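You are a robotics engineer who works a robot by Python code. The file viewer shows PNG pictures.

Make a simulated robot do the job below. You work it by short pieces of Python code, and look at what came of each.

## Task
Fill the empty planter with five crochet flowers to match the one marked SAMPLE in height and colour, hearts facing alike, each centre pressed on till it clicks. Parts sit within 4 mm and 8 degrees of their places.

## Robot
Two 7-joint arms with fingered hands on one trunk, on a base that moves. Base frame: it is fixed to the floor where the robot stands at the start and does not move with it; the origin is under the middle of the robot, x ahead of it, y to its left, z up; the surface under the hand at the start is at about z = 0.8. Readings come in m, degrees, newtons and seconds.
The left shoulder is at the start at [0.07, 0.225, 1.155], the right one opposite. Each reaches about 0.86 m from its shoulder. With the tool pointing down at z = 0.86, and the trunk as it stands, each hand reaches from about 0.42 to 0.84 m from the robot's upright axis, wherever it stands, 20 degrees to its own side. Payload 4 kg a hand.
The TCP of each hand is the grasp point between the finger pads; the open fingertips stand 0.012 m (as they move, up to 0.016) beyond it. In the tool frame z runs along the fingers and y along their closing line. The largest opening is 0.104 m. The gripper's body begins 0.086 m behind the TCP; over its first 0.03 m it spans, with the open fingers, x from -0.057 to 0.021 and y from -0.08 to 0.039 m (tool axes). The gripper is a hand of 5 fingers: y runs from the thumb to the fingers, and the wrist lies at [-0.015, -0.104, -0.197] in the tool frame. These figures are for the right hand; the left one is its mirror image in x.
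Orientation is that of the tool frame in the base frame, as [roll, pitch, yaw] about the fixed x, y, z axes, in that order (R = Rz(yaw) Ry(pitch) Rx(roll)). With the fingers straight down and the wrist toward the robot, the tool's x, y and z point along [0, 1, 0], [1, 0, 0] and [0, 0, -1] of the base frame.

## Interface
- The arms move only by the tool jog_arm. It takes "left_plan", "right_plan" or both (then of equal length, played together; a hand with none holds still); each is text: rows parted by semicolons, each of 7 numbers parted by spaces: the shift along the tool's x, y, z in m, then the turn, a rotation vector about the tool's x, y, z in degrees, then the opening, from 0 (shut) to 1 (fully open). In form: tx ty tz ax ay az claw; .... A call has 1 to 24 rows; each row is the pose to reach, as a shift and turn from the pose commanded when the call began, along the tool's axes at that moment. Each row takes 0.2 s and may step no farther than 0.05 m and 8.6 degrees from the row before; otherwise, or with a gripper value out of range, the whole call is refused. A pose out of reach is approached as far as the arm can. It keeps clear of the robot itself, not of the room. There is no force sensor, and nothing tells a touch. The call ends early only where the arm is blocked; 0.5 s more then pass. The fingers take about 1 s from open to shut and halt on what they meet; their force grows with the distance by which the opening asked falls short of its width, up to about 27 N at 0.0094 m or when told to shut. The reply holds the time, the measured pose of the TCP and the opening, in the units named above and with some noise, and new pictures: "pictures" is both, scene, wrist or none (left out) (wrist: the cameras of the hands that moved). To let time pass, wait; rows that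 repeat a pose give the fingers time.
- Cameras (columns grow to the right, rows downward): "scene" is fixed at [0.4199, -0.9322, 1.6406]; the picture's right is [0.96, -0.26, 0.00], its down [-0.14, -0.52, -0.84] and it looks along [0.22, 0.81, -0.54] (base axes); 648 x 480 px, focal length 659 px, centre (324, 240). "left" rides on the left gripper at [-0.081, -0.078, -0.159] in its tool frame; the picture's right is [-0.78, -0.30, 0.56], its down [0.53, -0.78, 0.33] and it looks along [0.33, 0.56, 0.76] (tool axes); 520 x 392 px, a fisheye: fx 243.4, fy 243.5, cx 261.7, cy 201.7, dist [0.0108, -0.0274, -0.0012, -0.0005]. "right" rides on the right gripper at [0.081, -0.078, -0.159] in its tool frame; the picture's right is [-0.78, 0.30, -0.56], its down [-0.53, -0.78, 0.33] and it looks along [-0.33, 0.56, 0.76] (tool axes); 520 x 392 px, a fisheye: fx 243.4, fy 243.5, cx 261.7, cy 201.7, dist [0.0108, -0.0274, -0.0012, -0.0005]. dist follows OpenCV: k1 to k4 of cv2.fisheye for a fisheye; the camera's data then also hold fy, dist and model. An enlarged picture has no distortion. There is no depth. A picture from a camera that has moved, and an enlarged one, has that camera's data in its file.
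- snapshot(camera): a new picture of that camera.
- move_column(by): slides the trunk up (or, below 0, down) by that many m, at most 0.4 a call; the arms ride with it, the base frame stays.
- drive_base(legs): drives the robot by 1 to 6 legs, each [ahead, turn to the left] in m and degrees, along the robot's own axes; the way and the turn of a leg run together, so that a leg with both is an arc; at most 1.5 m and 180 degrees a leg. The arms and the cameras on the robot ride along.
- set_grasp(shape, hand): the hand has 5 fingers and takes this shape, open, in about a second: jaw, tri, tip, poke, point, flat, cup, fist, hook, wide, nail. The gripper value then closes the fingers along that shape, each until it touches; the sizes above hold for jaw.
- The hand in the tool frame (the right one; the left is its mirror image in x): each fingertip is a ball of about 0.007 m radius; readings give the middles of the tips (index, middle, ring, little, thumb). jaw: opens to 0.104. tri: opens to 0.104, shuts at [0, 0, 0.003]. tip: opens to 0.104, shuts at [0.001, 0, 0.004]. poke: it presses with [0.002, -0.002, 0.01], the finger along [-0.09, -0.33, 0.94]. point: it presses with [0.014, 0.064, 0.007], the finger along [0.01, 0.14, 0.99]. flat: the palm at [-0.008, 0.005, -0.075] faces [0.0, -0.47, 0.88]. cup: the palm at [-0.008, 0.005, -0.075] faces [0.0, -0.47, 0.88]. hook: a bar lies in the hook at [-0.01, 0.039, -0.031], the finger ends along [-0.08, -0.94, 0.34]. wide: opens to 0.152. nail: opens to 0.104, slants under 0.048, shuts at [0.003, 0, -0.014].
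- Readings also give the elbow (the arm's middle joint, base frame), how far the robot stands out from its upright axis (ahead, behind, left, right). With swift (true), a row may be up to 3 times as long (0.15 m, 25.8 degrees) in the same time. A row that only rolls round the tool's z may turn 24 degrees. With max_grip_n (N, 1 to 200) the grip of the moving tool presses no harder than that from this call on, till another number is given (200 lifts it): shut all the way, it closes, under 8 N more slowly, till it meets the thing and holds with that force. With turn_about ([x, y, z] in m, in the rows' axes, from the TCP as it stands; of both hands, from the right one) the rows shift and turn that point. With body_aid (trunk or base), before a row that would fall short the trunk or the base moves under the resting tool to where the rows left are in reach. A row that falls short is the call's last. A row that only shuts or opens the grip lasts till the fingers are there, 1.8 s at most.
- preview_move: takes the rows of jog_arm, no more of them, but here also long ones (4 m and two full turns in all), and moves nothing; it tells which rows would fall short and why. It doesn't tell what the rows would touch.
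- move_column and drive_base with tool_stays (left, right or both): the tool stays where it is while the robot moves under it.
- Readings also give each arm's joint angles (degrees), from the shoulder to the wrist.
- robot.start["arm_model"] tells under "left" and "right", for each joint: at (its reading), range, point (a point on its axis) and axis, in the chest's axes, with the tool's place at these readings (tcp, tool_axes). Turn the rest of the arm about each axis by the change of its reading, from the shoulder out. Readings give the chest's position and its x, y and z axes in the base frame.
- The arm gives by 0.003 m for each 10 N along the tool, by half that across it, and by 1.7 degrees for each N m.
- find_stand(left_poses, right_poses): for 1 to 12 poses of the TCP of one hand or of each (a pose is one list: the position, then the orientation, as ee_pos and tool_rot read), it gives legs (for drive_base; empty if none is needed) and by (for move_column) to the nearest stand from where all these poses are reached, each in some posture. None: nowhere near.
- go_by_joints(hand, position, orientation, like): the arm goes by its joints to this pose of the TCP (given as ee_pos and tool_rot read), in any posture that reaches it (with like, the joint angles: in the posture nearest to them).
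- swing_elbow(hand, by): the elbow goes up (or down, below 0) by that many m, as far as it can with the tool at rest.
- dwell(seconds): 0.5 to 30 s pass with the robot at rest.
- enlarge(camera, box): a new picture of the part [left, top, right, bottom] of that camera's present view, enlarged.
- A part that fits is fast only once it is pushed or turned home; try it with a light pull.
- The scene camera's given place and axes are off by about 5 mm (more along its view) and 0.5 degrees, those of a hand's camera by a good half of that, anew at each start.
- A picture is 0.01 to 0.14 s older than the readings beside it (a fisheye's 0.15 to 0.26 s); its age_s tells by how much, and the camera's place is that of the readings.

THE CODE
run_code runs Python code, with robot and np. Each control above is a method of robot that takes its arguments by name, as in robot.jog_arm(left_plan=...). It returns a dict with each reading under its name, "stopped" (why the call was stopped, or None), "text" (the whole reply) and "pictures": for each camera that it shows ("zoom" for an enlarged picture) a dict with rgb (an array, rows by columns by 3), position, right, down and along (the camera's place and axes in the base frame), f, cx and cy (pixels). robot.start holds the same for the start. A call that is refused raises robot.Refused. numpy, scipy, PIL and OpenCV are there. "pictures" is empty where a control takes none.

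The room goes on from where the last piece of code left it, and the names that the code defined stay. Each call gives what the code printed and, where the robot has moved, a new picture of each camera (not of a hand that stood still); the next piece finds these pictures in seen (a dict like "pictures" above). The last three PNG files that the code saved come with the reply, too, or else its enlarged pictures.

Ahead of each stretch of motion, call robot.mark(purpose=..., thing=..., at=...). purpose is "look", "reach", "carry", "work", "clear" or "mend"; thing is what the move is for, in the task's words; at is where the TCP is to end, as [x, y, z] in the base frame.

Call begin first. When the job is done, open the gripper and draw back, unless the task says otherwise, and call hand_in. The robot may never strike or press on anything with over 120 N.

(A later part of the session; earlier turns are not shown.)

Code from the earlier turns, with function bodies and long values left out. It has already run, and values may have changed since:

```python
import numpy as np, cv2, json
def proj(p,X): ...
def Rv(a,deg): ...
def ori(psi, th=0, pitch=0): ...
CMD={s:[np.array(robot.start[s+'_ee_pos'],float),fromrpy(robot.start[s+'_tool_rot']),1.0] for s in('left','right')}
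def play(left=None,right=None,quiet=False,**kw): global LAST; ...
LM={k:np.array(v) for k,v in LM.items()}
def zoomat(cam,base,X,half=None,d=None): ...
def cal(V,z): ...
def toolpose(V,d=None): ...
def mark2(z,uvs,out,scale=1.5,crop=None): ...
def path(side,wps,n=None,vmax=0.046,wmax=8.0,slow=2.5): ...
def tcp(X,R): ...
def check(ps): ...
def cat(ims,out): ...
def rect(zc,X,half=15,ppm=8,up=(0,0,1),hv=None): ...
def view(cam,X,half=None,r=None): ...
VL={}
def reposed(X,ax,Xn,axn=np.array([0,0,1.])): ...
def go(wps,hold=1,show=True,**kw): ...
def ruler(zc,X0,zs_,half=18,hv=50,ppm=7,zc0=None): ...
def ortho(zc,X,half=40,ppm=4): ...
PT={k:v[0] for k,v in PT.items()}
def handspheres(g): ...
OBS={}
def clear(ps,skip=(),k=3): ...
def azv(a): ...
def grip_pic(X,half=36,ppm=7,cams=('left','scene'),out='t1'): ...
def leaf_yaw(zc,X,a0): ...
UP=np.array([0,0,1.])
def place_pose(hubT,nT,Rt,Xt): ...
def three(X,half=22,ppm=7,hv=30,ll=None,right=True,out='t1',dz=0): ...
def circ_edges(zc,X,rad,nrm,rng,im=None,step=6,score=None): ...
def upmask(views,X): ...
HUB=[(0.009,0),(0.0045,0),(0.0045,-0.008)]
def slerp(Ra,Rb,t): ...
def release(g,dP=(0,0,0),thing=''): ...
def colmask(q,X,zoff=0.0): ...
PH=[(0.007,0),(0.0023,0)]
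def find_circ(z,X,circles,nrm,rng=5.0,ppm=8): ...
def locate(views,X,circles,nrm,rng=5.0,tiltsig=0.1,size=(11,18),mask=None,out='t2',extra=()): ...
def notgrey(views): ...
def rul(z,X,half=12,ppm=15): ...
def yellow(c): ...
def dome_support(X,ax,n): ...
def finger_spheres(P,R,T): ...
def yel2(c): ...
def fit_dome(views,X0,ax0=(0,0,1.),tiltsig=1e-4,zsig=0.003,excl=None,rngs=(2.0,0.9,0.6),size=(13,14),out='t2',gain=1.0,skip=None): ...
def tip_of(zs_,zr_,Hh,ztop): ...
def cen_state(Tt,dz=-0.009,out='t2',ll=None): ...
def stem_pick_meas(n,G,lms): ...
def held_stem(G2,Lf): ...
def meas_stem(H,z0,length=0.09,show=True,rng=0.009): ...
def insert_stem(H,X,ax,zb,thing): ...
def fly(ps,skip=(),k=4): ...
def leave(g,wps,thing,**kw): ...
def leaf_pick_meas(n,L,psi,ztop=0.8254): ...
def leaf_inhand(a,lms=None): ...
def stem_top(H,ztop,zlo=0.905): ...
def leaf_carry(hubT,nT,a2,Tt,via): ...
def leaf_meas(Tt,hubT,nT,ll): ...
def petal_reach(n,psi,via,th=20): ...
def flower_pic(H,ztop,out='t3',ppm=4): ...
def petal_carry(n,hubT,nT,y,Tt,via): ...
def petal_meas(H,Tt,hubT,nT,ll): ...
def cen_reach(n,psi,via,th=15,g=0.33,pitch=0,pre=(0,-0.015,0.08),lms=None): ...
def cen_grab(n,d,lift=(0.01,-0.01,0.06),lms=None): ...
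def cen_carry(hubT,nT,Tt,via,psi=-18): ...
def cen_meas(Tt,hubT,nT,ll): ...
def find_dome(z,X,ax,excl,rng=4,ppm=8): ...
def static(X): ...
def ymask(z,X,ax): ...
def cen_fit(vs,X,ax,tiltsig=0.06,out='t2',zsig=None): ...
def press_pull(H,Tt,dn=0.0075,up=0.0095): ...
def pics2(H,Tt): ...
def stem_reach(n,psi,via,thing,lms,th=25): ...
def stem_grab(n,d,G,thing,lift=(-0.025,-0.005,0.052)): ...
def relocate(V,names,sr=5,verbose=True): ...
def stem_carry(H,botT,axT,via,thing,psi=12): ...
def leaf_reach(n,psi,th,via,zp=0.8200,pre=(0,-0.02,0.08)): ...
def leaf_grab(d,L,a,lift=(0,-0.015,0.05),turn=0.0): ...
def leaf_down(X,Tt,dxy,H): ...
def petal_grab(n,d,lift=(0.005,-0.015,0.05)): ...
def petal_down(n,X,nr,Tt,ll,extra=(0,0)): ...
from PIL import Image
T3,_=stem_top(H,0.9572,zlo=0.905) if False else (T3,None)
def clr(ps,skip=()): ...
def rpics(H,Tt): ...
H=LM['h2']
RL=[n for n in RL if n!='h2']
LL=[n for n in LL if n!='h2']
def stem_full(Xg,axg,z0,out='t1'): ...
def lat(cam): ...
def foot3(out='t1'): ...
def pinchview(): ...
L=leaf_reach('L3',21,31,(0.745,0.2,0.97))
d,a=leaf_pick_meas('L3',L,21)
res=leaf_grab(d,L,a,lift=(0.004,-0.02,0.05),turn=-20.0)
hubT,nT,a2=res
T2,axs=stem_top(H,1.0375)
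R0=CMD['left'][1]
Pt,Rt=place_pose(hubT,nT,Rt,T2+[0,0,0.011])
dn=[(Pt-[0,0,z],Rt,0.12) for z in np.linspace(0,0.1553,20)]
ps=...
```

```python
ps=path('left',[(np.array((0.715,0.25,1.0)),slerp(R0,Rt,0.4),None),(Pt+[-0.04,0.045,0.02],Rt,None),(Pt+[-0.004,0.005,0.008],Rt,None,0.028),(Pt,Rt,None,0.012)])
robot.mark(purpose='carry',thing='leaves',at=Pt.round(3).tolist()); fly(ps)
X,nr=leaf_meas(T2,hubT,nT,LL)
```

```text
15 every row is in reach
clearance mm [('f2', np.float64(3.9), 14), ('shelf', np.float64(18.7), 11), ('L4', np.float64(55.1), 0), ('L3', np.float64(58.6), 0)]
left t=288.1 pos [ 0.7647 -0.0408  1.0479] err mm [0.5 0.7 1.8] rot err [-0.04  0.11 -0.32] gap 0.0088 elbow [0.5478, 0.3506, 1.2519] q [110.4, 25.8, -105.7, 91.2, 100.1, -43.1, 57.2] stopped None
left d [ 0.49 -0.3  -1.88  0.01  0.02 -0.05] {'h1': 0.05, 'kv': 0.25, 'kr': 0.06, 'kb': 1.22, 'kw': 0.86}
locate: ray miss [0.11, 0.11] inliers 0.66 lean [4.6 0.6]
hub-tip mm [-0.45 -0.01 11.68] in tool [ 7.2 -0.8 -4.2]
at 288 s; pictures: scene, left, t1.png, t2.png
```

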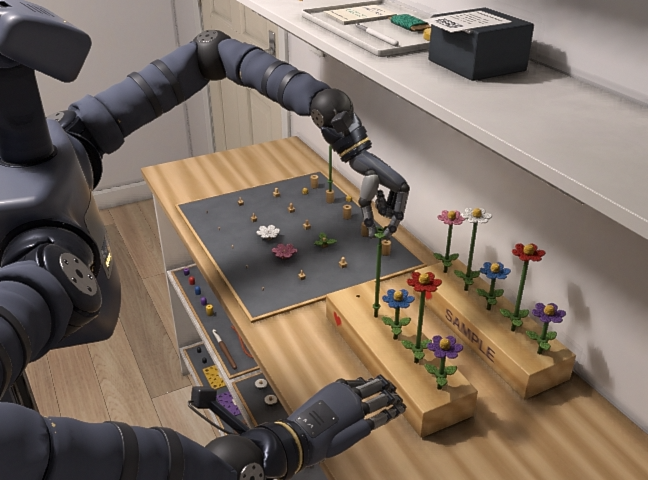

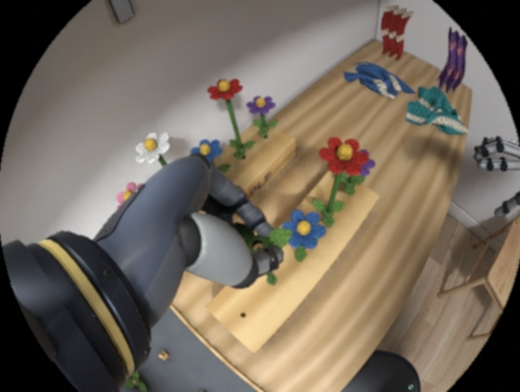

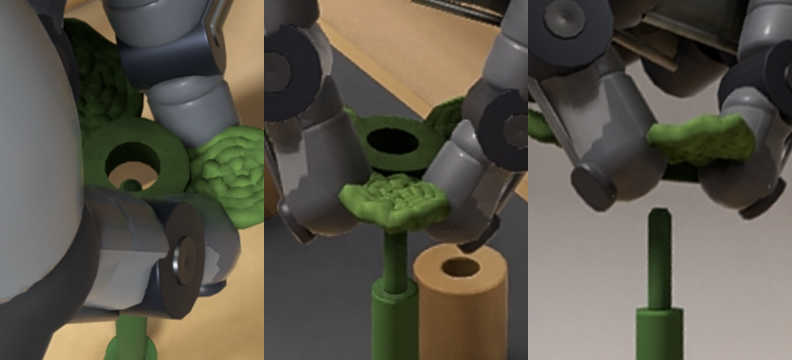

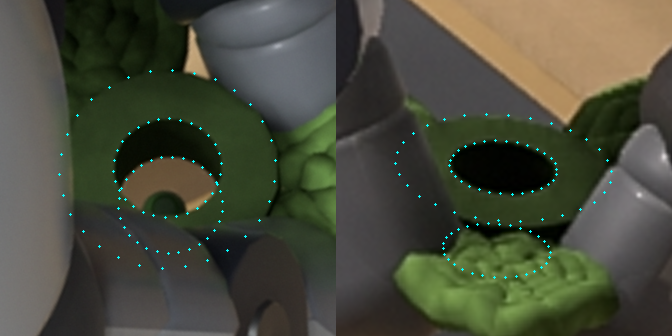

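```python
Pn,Rn=reposed(X,nr,T2+[0,0,-0.004])
clear([(Pn-[0,0,z],Rn,0.12) for z in np.linspace(0,0.141,15)],k=4)
robot.mark(purpose='carry',thing='leaves',at=Pn.round(3).tolist())
go([(Pn+[0,0,0.009],Rn,None,0.004),(Pn,Rn,None,0.005)],slow=1.5)
zl,zs,zr=three(T2+[0,0,-0.009],dz=-0.012,ll=LL,ppm=6)
P,Rr=toolpose(VL['left']); c=P+Rr@np.array([0.0072,-0.0008,-0.0042])
X,nr=locate([zl,zs],c,HUB,UP,rng=3,size=(14,12),mask=upmask([zl,zs],c),out='t2'); print('hub-tip mm',((X-T2)*1000).round(2))
```

```text
clearance mm [('f2', np.float64(2.9), 0), ('f3', np.float64(15.8), 8), ('planter', np.float64(18.7), 14), ('f3c', np.float64(37.3), 7)]
left t=289.5 pos [ 0.7648 -0.0408  1.0308] err mm [-0.1  0.7  0.5] rot err [ 0.13  0.14 -0.07] gap 0.0088 elbow [0.5519, 0.3529, 1.2543] q [110.8, 26.1, -108.7, 95.1, 91.1, -38.8, 63.4] stopped None
  tips [-0.0012, 0.0093, 0.0036] [-0.0009, -0.0127, 0.0018]
left d [ 0.5  -1.03 -2.9   0.11  0.    0.02] {'h1': 0.06, 'kv': 0.27, 'kr': 0.18, 'kb': 0.66, 'kw': 0.44}
locate: ray miss [0.26, 0.26] inliers 0.59 lean [-1.1 -1.1]
hub-tip mm [ 0.26 -0.21 -3.95]
at 290 s; pictures: scene, left, t1.png, t2.png
```

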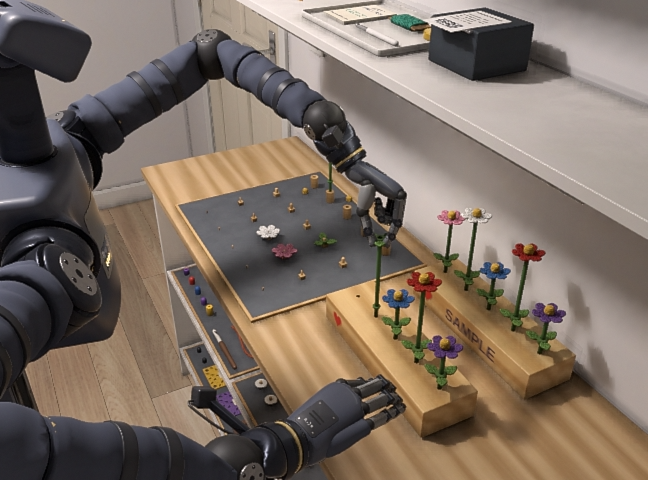

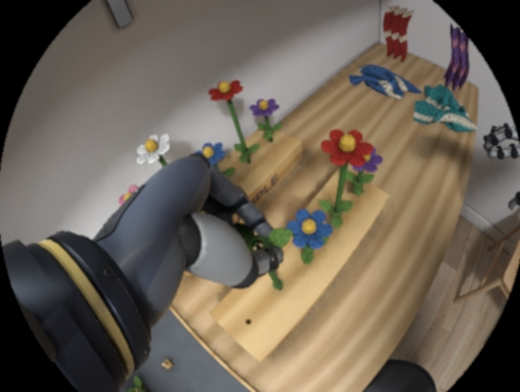

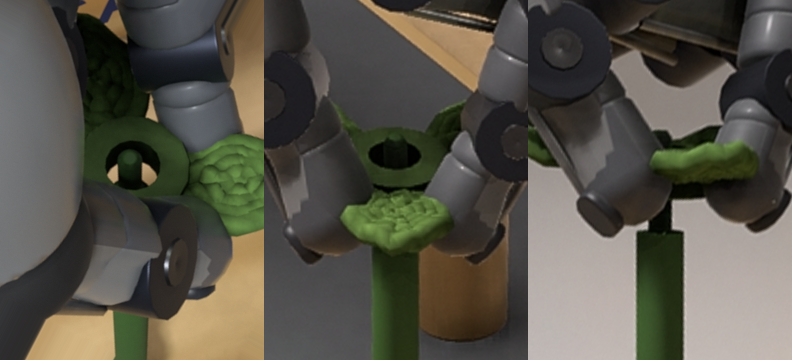

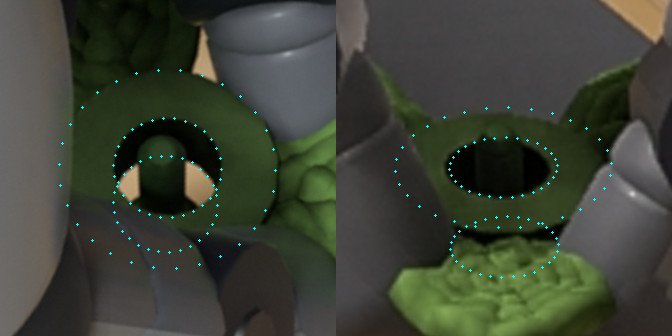

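```python
Pn=CMD['left'][0]+[0.0,0.0004,0]; h=X[2]-0.008-(T2[2]-0.0172); tot=X[2]-0.8932
robot.mark(purpose='carry',thing='leaves',at=(Pn-[0,0,tot]).round(3).tolist())
go([(Pn-[0,0,0.002],None,None,0.003),(Pn-[0,0,h+0.005],None,None,0.004),(Pn-[0,0,tot],None,None,0.016)])
_=three(np.r_[H[:2],0.905],half=26,ppm=5,hv=40,ll=['h1','kv','kr','kb'])
```

```text
left t=292.4 pos [ 0.7647 -0.0405  0.8903] err mm [-0.2  0.6  0.4] rot err [ 0.13  0.14 -0.17] gap 0.0069 elbow [0.5695, 0.3422, 1.1864] q [97.9, 23.8, -116.2, 93.9, 68.4, -27.8, 77.3] stopped None
  tips [-0.0012, 0.0093, 0.0036] [-0.0015, -0.011, 0.0025]
left d [ 0.59  0.04 -2.59  0.1   0.01  0.09] {'h1': 0.04, 'kv': 0.39, 'kb': 0.68}
at 292 s; pictures: scene, left, t1.png
```

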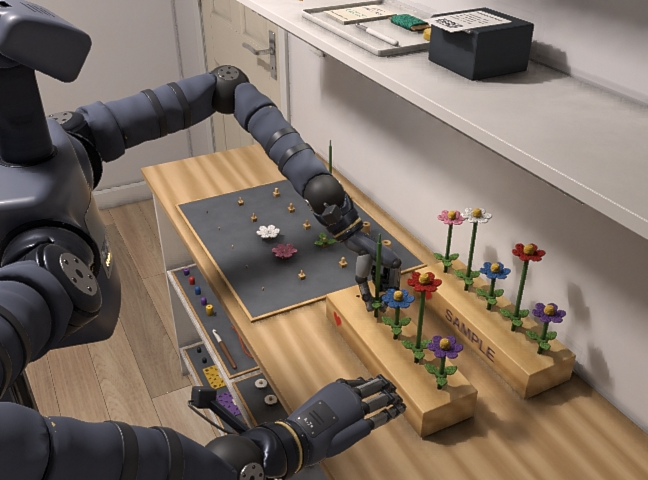

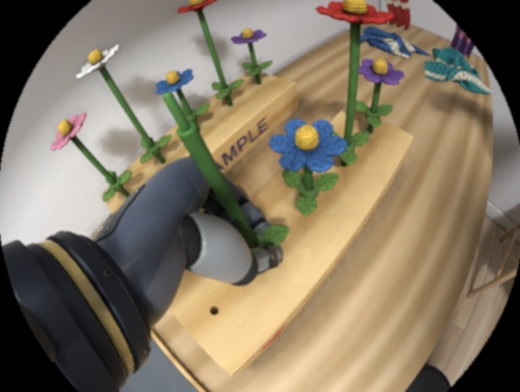

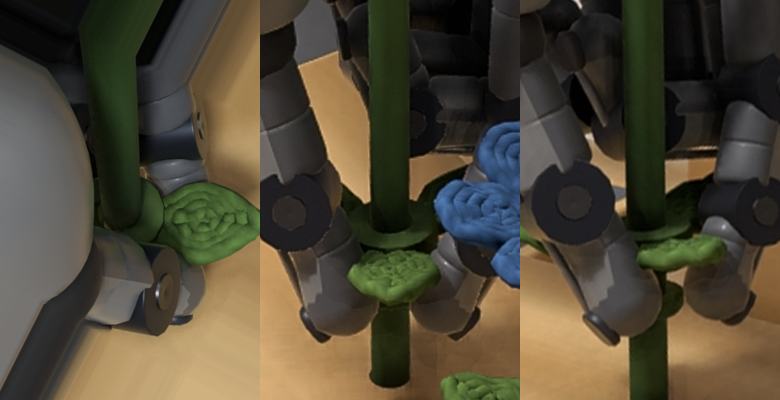

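```python
release(0.2,thing='leaves')
_=three(np.r_[H[:2],0.893],half=26,ppm=5,hv=32,ll=['h1','kv','kr','kb'],out='t2')
a_=view('right',np.r_[H[:2],0.89],25); relocate(VL['right'],RL,verbose=False); a_=cal(VL['right'],a_)
cat([ruler(a_,H,np.arange(0.86,0.911,0.005),half=30,ppm=7,hv=28)],'t1')
```

```text
left d [ 0.66  0.32 -1.56  0.03  0.03  0.07] {'h1': 0.02, 'kv': 0.43, 'kb': 0.4}
at 293 s; pictures: scene, left, t2.png, t1.png
```

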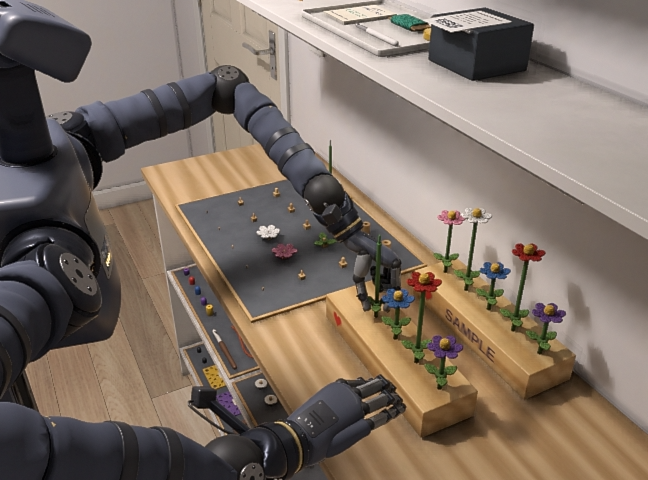

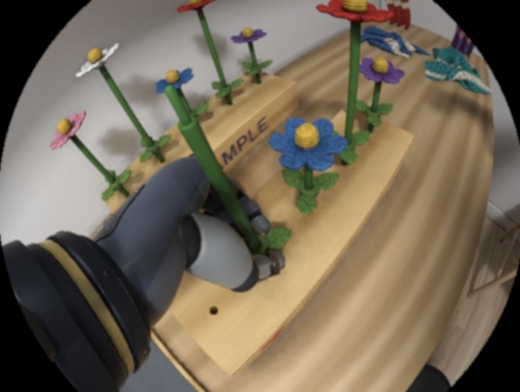

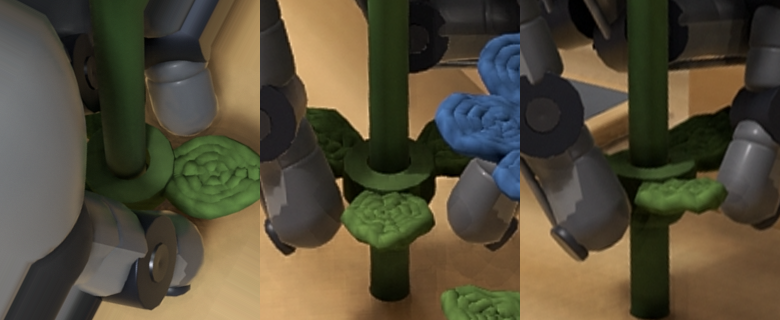

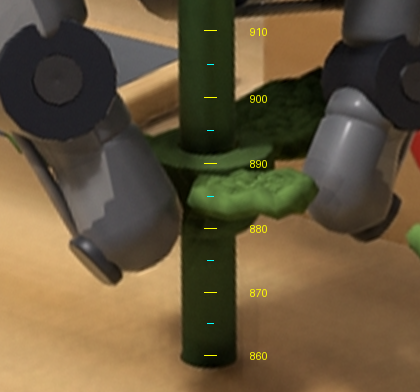

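```python
P0,R0,_=CMD['left']; P0=P0.copy()
wp=[(P0+[0,0,0.017],R0,0.21,0.012),(P0+0.04*azv(80)+[0,0,0.04],R0,0.26,0.025)]
ps=path('left',wp,slow=1.0); clear(ps,k=3)
robot.mark(purpose='clear',thing='leaves',at=wp[-1][0].round(3).tolist()); play(left=ps,quiet=True)
R0=CMD['left'][1]; n='white'; psi=27.2
for via in[(0.72,0.12,0.95),(0.735,0.12,0.95)]:
    R=ori(psi,20); C=np.array([*PT[n][:2],0.8243]); Pg=tcp(C,R)
    ps=path('left',[(np.array(via),slerp(R0,R,0.6),0.55),(Pg+[0,-0.015,0.08],R,0.7),(Pg+[0,0,0.033],R,0.7,0.03),(Pg,R,0.7,0.02)],vmax=0.049)
    check(ps); clear(ps,skip=(n,),k=5)
flower_pic(H,1.0375,'t1')
```

```text
clearance mm [('f2', np.float64(5.9), 0), ('f3', np.float64(14.9), 0), ('planter', np.float64(25.6), 0)]
17 every row is in reach
clearance mm [('mat', np.float64(23.1), 16), ('purple', np.float64(24.6), 16), ('f2', np.float64(30.1), 0), ('L3', np.float64(41.8), 16), ('pink', np.float64(48.8), 15)]
17 every row is in reach
clearance mm [('mat', np.float64(23.1), 16), ('purple', np.float64(24.6), 16), ('f2', np.float64(31.6), 0), ('L3', np.float64(41.8), 16), ('pink', np.float64(48.8), 15)]
at 294 s; pictures: scene, left, t1.png
```

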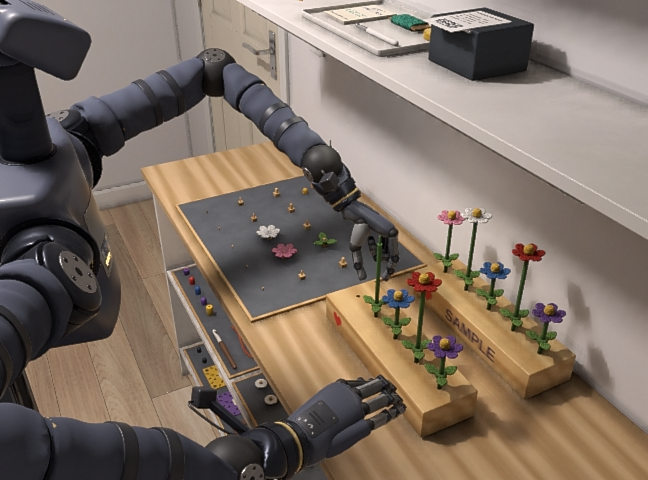

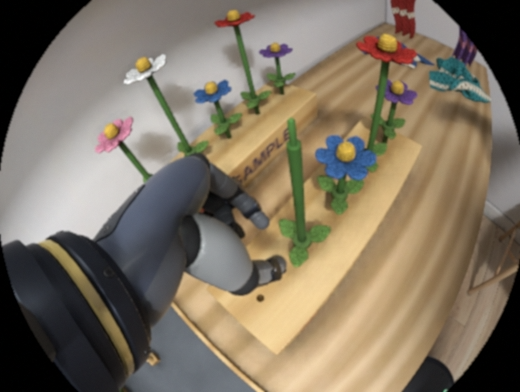

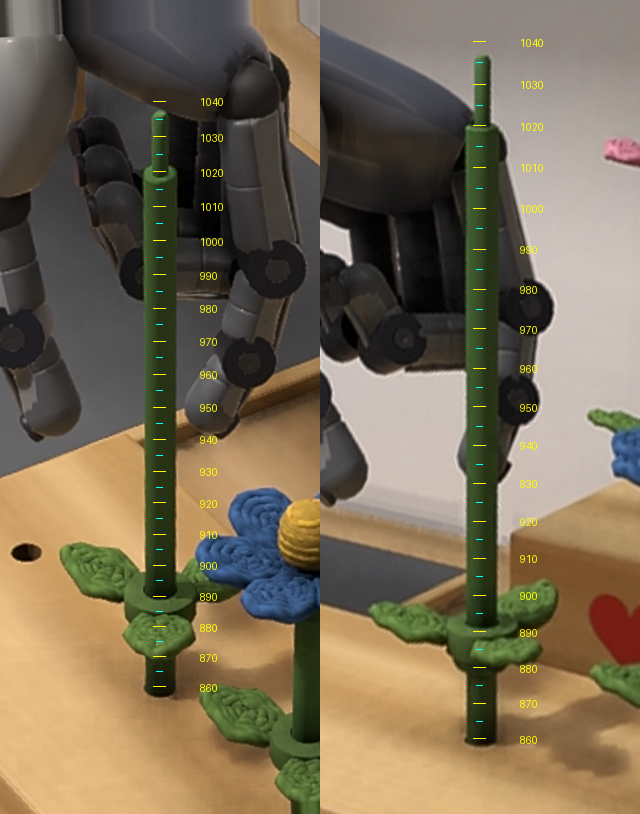

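```python
d=petal_reach('white',27.2,(0.725,0.12,0.95))
```

```text
17 every row is in reach
clearance mm [('mat', np.float64(23.1), 16), ('purple', np.float64(24.6), 16), ('f2', np.float64(30.6), 0), ('L3', np.float64(41.8), 16)]
left t=298.7 pos [0.6392 0.366  0.8289] err mm [ 0.1 -0.2  1.5] rot err [-0.17  0.12 -0.17] gap 0.073 elbow [0.2788, 0.5558, 1.1416] q [100.8, 90.2, -130.4, 125.3, 30.0, -40.9, 98.9] stopped None
left d [-0.06  0.87 -0.87 -0.07 -0.    0.01] {'p2': 0.04, 'p3': 0.04, 'p4': 0.1, 'p5': 0.03}
locate: ray miss [0.01, 0.01] inliers 0.83 lean [0. 0.]
hub [0.6399 0.3651 0.8256] yaw (-2.6, 0.17) shift mm [ 1.14 -0.05 -0.6 ] tool-cmd [-1.4  0.2  1.2]
at 299 s; pictures: scene, left, t2.png, t1.png
```

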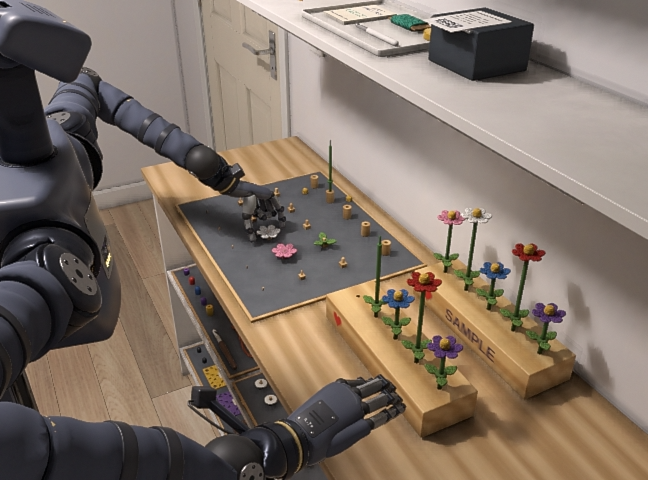

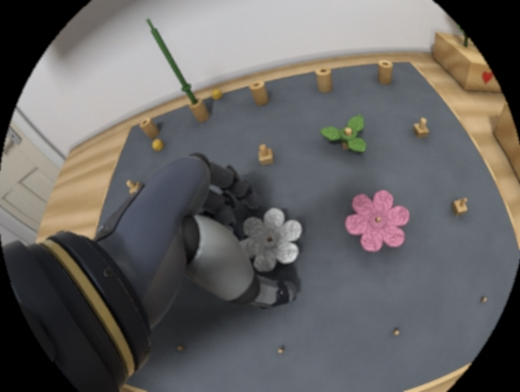

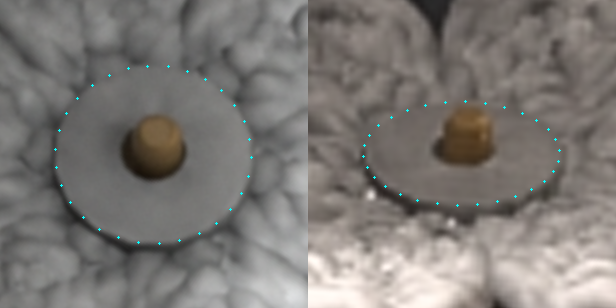

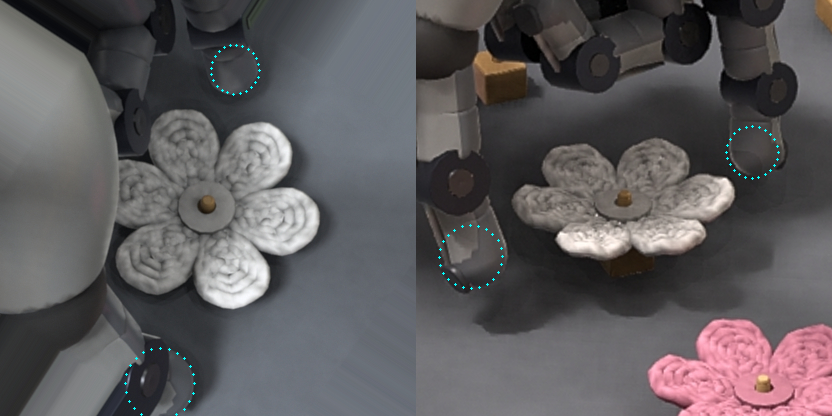

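```python
res=petal_grab('white',d); hubT,nT,y=res; print(res)
```

```text
closed 0.0469 [0.0, 0.0293, 0.0038] [0.0004, -0.0326, 0.0029]
left t=302.4 pos [0.6442 0.353  0.8802] err mm [-1.   1.8  3.4] rot err [-0.09  0.17 -0.17] gap 0.0468 elbow [0.2746, 0.5541, 1.1437] q [104.2, 91.5, -123.5, 129.7, 40.8, -48.7, 91.7] stopped None
  tips [0.0, 0.0293, 0.0038] [0.0003, -0.0335, 0.0025]
left d [ 0.25  0.25 -0.25 -0.03  0.02 -0.01] {'p2': 0.02, 'p3': 0.02, 'p4': 0.05, 'p5': 0.02}
locate: ray miss [0.12, 0.12] inliers 0.82 lean [-0.2 -2.1]
hub in tool [-0.6 -1.9  2.8] yaw -2.9
(array([-0.0006, -0.0019,  0.0028]), array([-0.3714, -0.0229, -0.9282]), -2.9)
at 302 s; pictures: scene, left, t2.png, t1.png
```

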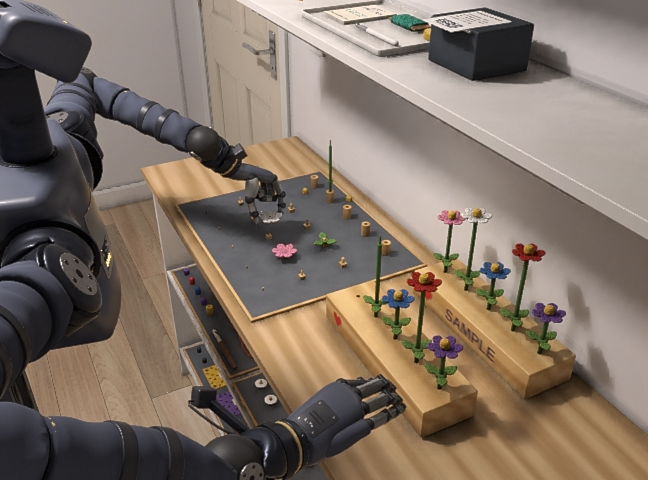

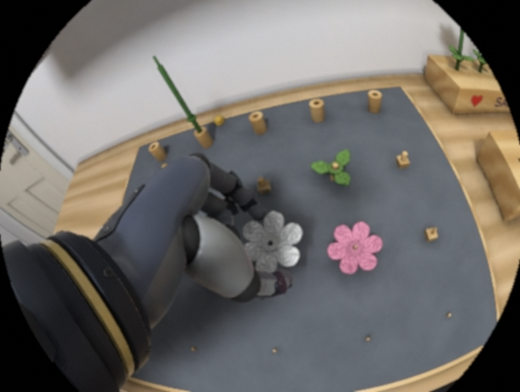

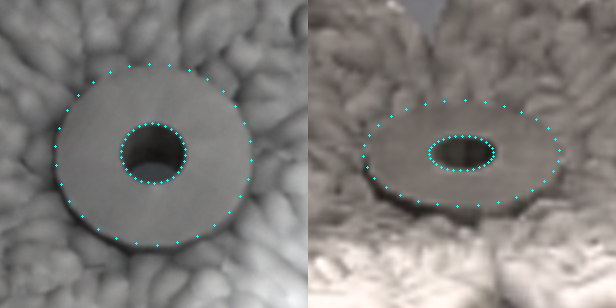

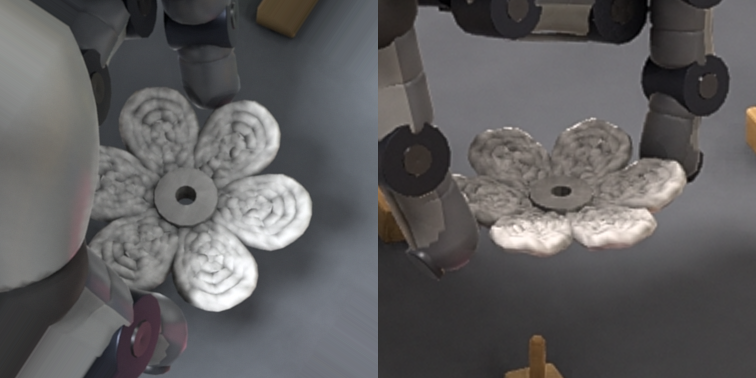

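```python
T2,axs=stem_top(H,1.0375)
R0=CMD['left'][1]; cur=np.degrees(np.arctan2(R0[1,1],R0[0,1])); Rt=Rv(UP,12-cur+(cur-30-y+30)%60-30+1e-9)@R0
Pt,Rt=place_pose(hubT,nT,Rt,T2+[0,0,0.008+0.0035]); print(Pt)
for pre in([-0.015,0.075,0.018],[-0.035,0.06,0.018]):
    ps=path('left',[(np.array((0.68,0.22,1.0)),slerp(R0,Rt,0.4),None),(Pt+pre,Rt,None),(Pt+[-0.004,0.008,0.007],Rt,None,0.028),(Pt,Rt,None,0.012)]); check(ps); clear(ps,k=4)
Image.new('RGB',(8,8)).save('/tmp/n.png')
```

```text
tip-hole mm [-0.17 -0.84] lean [-0.03 -0.1 ] [36, 36, 14, 14] rms 0.02
[ 0.7668 -0.0318  1.0513]
15 every row is in reach
clearance mm [('f2', np.float64(12.7), 14), ('shelf', np.float64(56.0), 9), ('pink', np.float64(56.2), 0), ('white', np.float64(57.4), 0)]
15 every row is in reach
clearance mm [('f2', np.float64(12.7), 14), ('pink', np.float64(56.1), 0), ('white', np.float64(57.5), 0), ('shelf', np.float64(65.4), 11)]
at 302 s; pictures: scene, n.png
```

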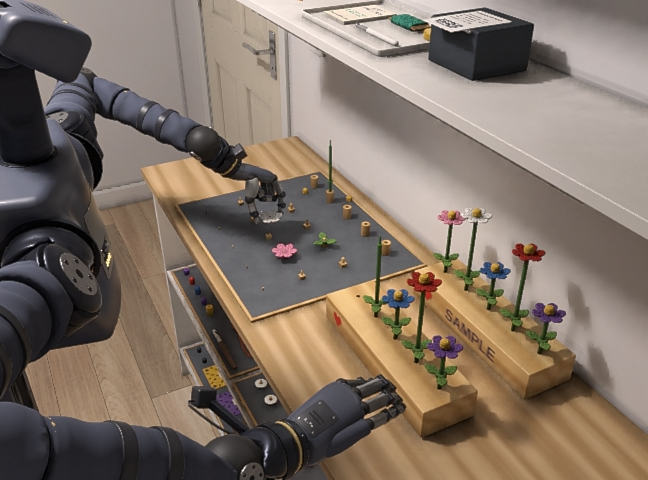

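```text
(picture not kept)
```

```python
petal_carry('white',hubT,nT,y,T2,(0.68,0.22,1.0))
T2,axs=stem_top(H,1.0375)
X,nr,vs=petal_meas(H,T2,hubT,nT,LL)
```

```text
14 every row is in reach
clearance mm [('f2', np.float64(12.7), 13), ('shelf', np.float64(55.7), 9), ('pink', np.float64(56.4), 0), ('white', np.float64(57.9), 0)]
left t=305.6 pos [ 0.7669 -0.03    1.0518] err mm [0.1 1.8 0.5] rot err [-0.21  0.03  0.06] gap 0.0469 elbow [0.5578, 0.3303, 1.2565] q [109.7, 22.0, -99.7, 100.6, 69.1, -67.5, 105.7] stopped None
tip-hole mm [-0.24 -0.91] lean [-0.14 -0.22] [36, 36, 12, 14] rms 0.02
left d [-0.28 -0.93 -1.15  0.16 -0.    0.07] {'kv': 0.52, 'kr': 0.36, 'kb': 0.6, 'kw': 0.65}
locate: ray miss [0.56, 0.56] inliers 0.69 lean [-5.3 -0.3]
hub-tip mm [ 1.2   1.14 12.07] in tool [ 0.2 -1.2  4.3]
at 306 s; pictures: scene, left, t1.png, t2.png
```

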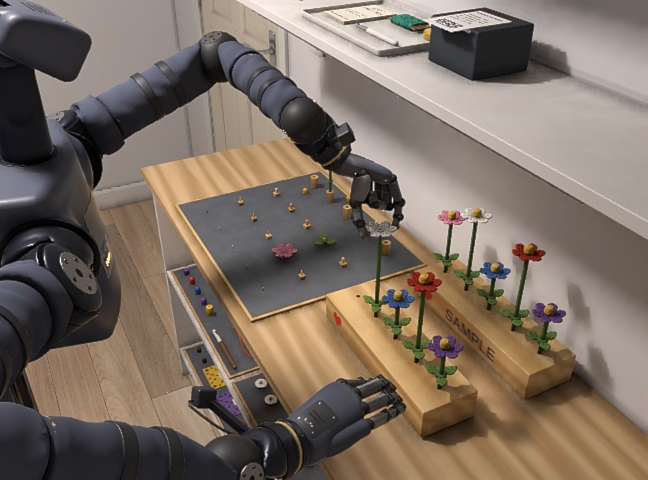

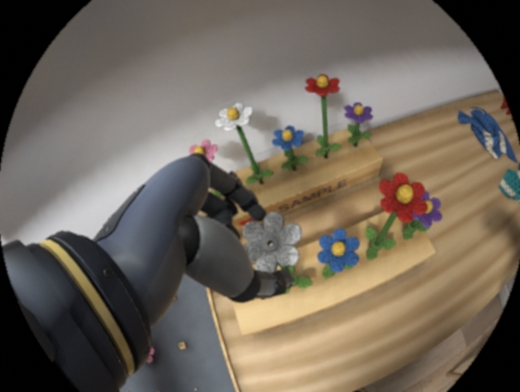

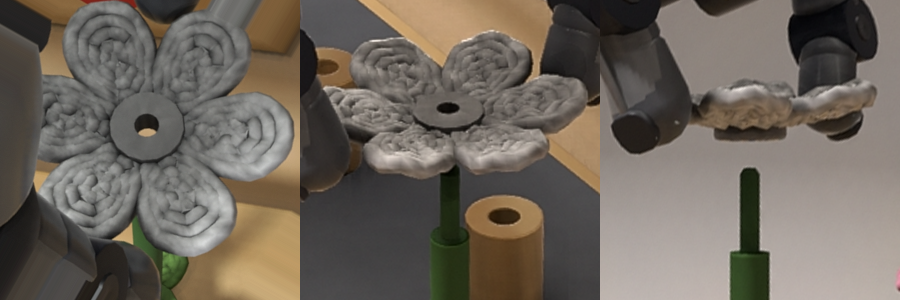

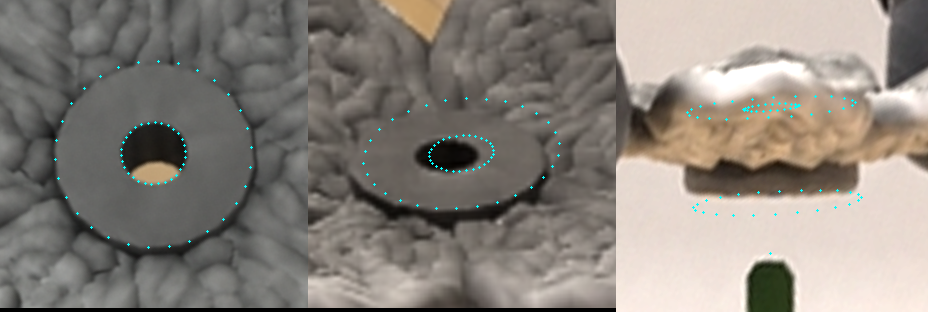

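```python
zl,zs,zr=vs
def dark_centre(z,X,half=5,ppm=20):
    q=rect(z,X,half,ppm); g=q['rgb'].astype(float).mean(2); 
    return q,g
Xg=T2+[0,0,0.0129]
ims=[]
for z,Xc,hf in((zl,Xg,9),(zs,Xg,9),(zr,T2+[0,0,0.003],9)):
    q=rect(z,Xc,hf,20); q['rgb']=np.clip(q['rgb']*1.5,0,255).astype(np.uint8)
    t=np.radians(np.arange(0,360,15)); cc=np.c_[np.cos(t),np.sin(t),0*t]
    pts=np.vstack([proj(q,Xg+r_*cc+[0,0,h]) for r_,h in(((0.007,0),(0.0023,0)) if z is not zr else ((0.007,-0.008),))]+[proj(q,T2)[None] if proj(q,T2).ndim==1 else proj(q,T2)])
    ims.append(mark2(q,pts,None,1))
cat(ims,'t1'); print(PH, zl['position'])
```

```text
[(0.007, 0), (0.0023, 0)] [ 0.6936 -0.0604  1.235 ]
at 306 s; pictures: t1.png
```

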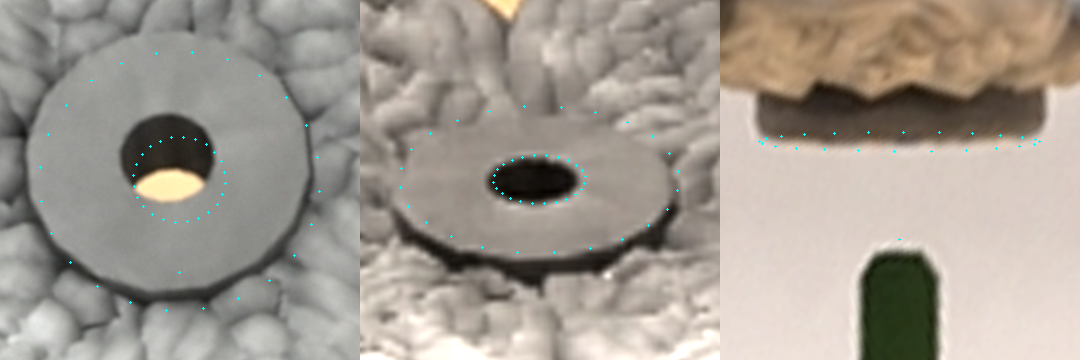

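```python
V=VL['left']; ims=[]
for Xc,hf in((np.r_[T2[:2],0.96],16),(np.r_[H[:2],0.893],22),(np.r_[LM['h3'][:2],0.955],14)):
    z=cal(V,zoomat('left',V['base'],Xc,25)); q=rect(z,Xc,hf,200/hf); q['rgb']=np.clip(q['rgb']*1.3,0,255).astype(np.uint8)
    pts=[proj(q,H+(T2-H)*s+k*0.00385*azv(110)) for s in np.linspace(0,1,40) for k in(-1,1)]+[proj(q,np.r_[T3[:2],z_]) for z_ in(0.955,0.9625)]
    ims.append(mark2(q,np.array(pts),None,1))
cat(ims,'t1'); print(toolpose(V)[0]-CMD['left'][0])
```

```text
[0.0005 0.0007 0.0023]
at 306 s; pictures: t1.png
```

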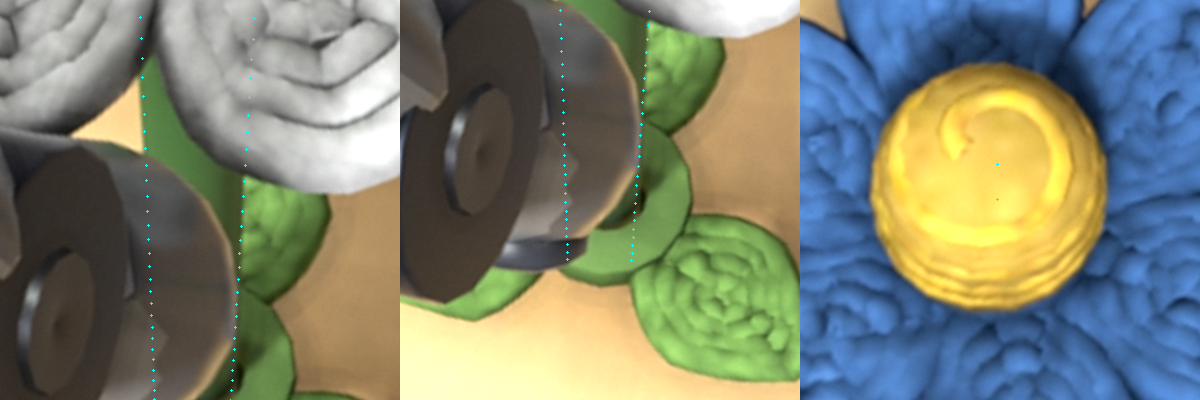

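```python
Pn=CMD['left'][0]+[0.0004,0.0003,0]
robot.mark(purpose='carry',thing='white petals',at=(Pn-[0,0,0.0232]).round(3).tolist())
go([(Pn-[0,0,0.004],None,None,0.003),(Pn-[0,0,0.0095],None,None,0.0025)],slow=1.2,hold=0)
zz=three(T2+[0,0,-0.002],half=30,ppm=5,hv=28,dz=-0.012,ll=LL)
```

```text
left t=306.8 pos [ 0.7672 -0.0305  1.0435] err mm [0.  1.  1.7] rot err [-0.21  0.04 -0.04] gap 0.0469 elbow [0.5608, 0.3335, 1.2482] q [108.8, 21.9, -100.1, 100.8, 67.9, -67.1, 106.4] stopped None
  tips [0.0, 0.0293, 0.0038] [0.0003, -0.0335, 0.0025]
left d [-0.54 -1.22 -1.45  0.21  0.   -0.  ] {'kv': 0.62, 'kr': 0.19, 'kb': 0.63, 'kw': 0.43}
at 307 s; pictures: scene, left, t1.png
```

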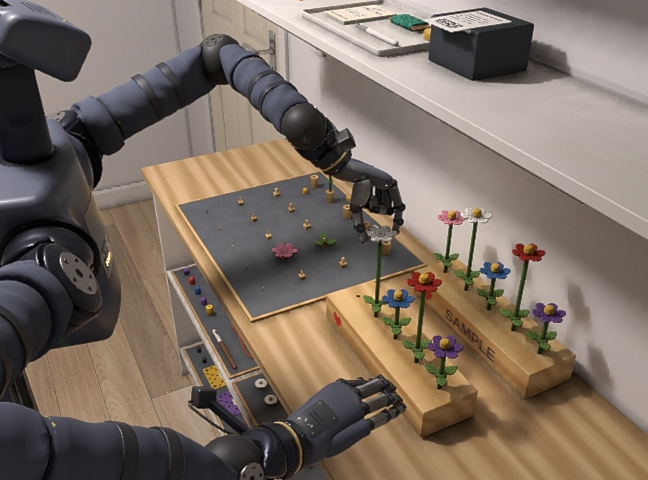

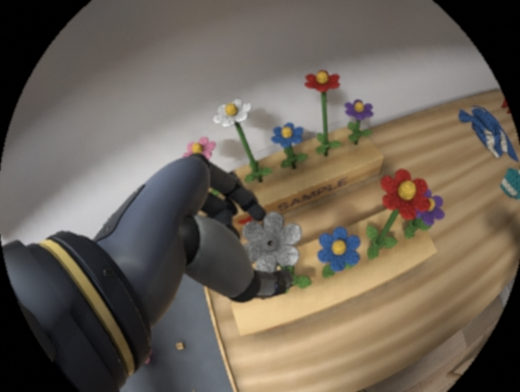

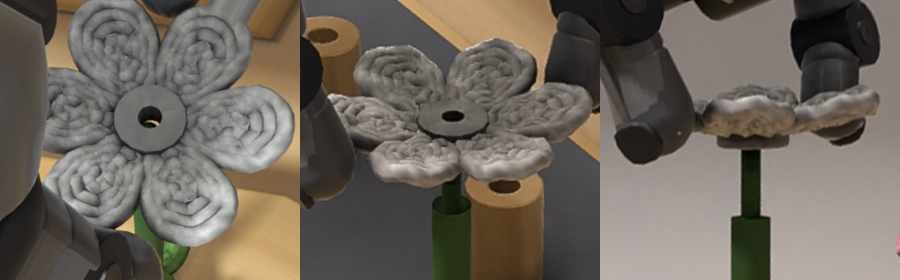

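```python
go([(Pn-[0,0,0.0234],None,None,0.0045)],slow=1.5)
zz=three(T2+[0,0,-0.009],half=30,ppm=5,hv=28,dz=-0.012,ll=LL)
```

```text
left t=307.9 pos [ 0.7676 -0.0313  1.0305] err mm [0.4 0.2 2.6] rot err [-0.21  0.04 -0.04] gap 0.0469 elbow [0.5619, 0.3289, 1.243] q [107.5, 21.9, -100.7, 101.3, 66.1, -66.6, 107.5] stopped None
  tips [0.0, 0.0293, 0.0038] [0.0003, -0.0335, 0.0025]
left d [-0.28 -0.84 -1.13  0.14 -0.    0.07] {'kv': 0.59, 'kr': 0.21, 'kb': 0.7, 'kw': 0.51}
at 308 s; pictures: scene, left, t1.png
```

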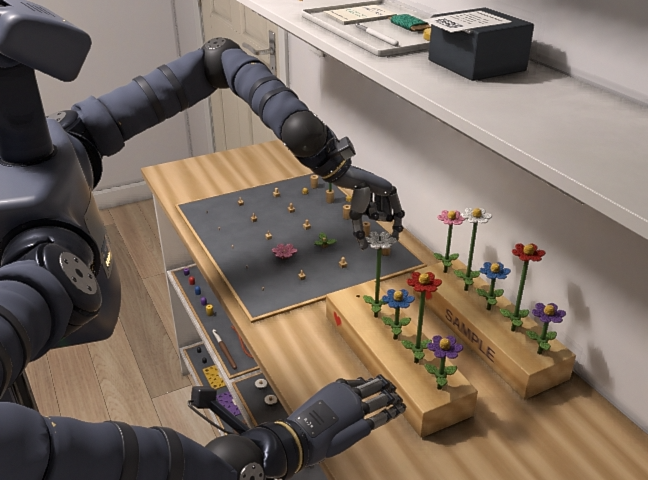

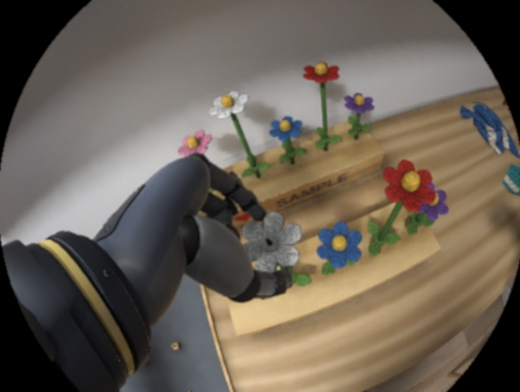

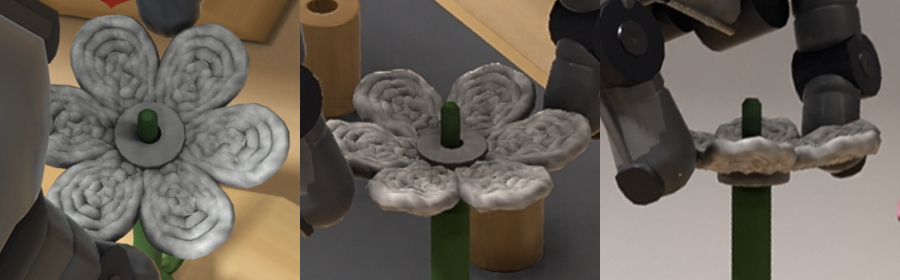

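```python
P0,R0,_=CMD['left']; P0=P0.copy()
leave(0.6,[(P0+[-0.002,0.008,0.024],R0,0.6,0.02)],'white petals')
OBS['f2']=(H[0],H[1],0.03,1.015,1.032); OBS['f2s']=(H[0],H[1],0.004,0.8,1.038); OBS['f2l']=(H[0],H[1],0.032,0.8,0.898)
flower_pic(H,1.0375,'t1')
R0=CMD['left'][1]; n='s2'
for psi,via in[(30,[(0.765,0.12,1.06)]),(40,[(0.765,0.12,1.06)]),(50,[(0.765,0.12,1.06)])]:
    R=ori(psi,25); G=np.array([*LM[n][:2],LM[n][2]-0.0325]); Pg=tcp(G,R); x0=azv(psi+90)
    ps=path('left',[(np.array(v),slerp(R0,R,0.6),0.36) for v in via]+[(Pg+0.03*x0+[-0.03,-0.02,0.055],R,0.36),(Pg+0.016*x0+[0,0,0.028],R,0.36,0.025),(Pg,R,0.36,0.016)],vmax=0.049)
    print(psi); check(ps); clear(ps,k=5)
```

```text
30
21 every row is in reach
clearance mm [('s2', np.float64(10.9), 20), ('f2', np.float64(14.0), 0), ('shelf', np.float64(26.1), 7), ('f2s', np.float64(30.4), 0), ('wall', np.float64(63.4), 18)]
40
21 every row is in reach
clearance mm [('s2', np.float64(10.9), 20), ('f2', np.float64(13.9), 0), ('shelf', np.float64(25.4), 7), ('f2s', np.float64(30.1), 0), ('wall', np.float64(68.3), 18)]
50
21 every row is in reach
clearance mm [('s2', np.float64(10.9), 20), ('f2', np.float64(13.7), 0), ('shelf', np.float64(23.4), 6), ('f2s', np.float64(29.9), 0), ('wall', np.float64(74.1), 19)]
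at 310 s; pictures: scene, left, t1.png
```

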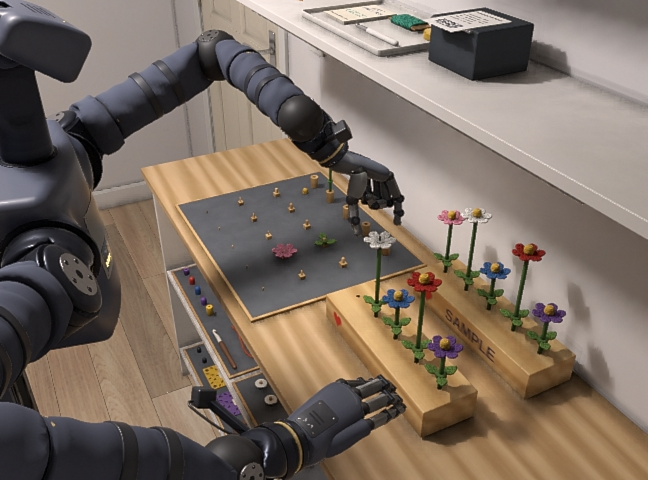

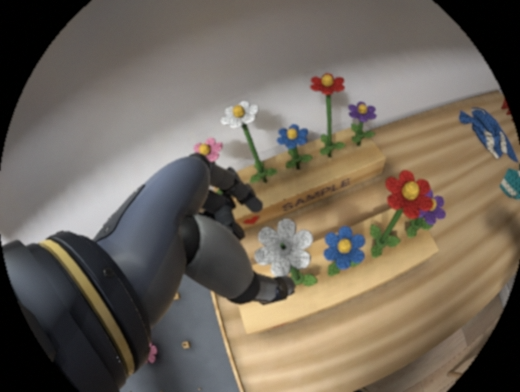

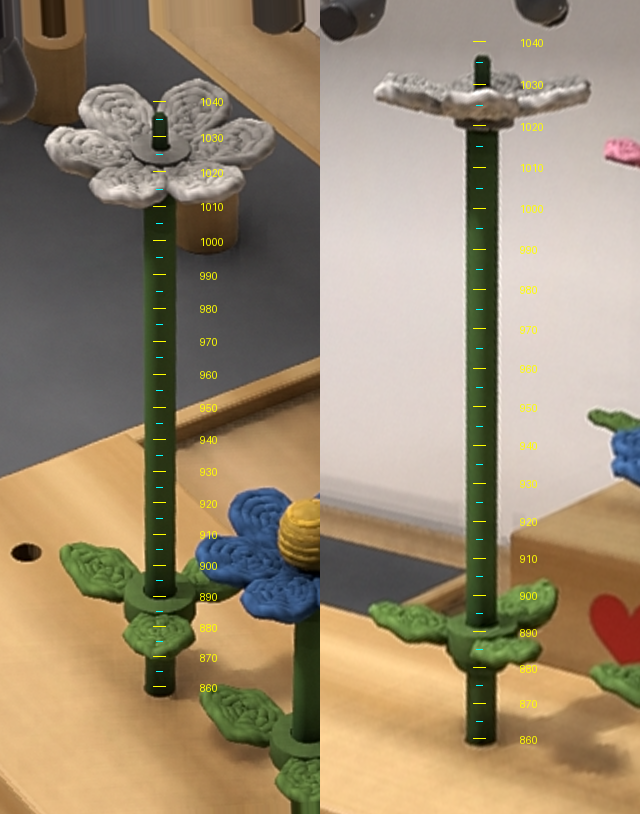

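```python
d,G=stem_reach('s2',35,[(0.755,0.12,1.055)],'medium stem',['p1','p2','p3','p4','p5','e1'])
```

```text
21 every row is in reach
clearance mm [('s2', np.float64(10.9), 20), ('f2', np.float64(14.0), 0), ('f2s', np.float64(31.5), 0), ('shelf', np.float64(32.5), 7)]
left t=314.2 pos [0.827  0.4976 0.9487] err mm [ 0.9 -0.2  0.5] rot err [ 0.08  0.06 -0.2 ] gap 0.0367 elbow [0.3783, 0.5308, 1.1659] q [99.3, 72.8, -107.7, 80.2, 80.8, -39.7, 57.1] stopped None
no landmarks
28 14 stem [0.8275 0.4965 0.9452] rms 0.04 shift mm [-0.08 -0.07 -0.68] in tool [ 0.28 -0.11  0.62]
at 314 s; pictures: scene, left, t1.png
```

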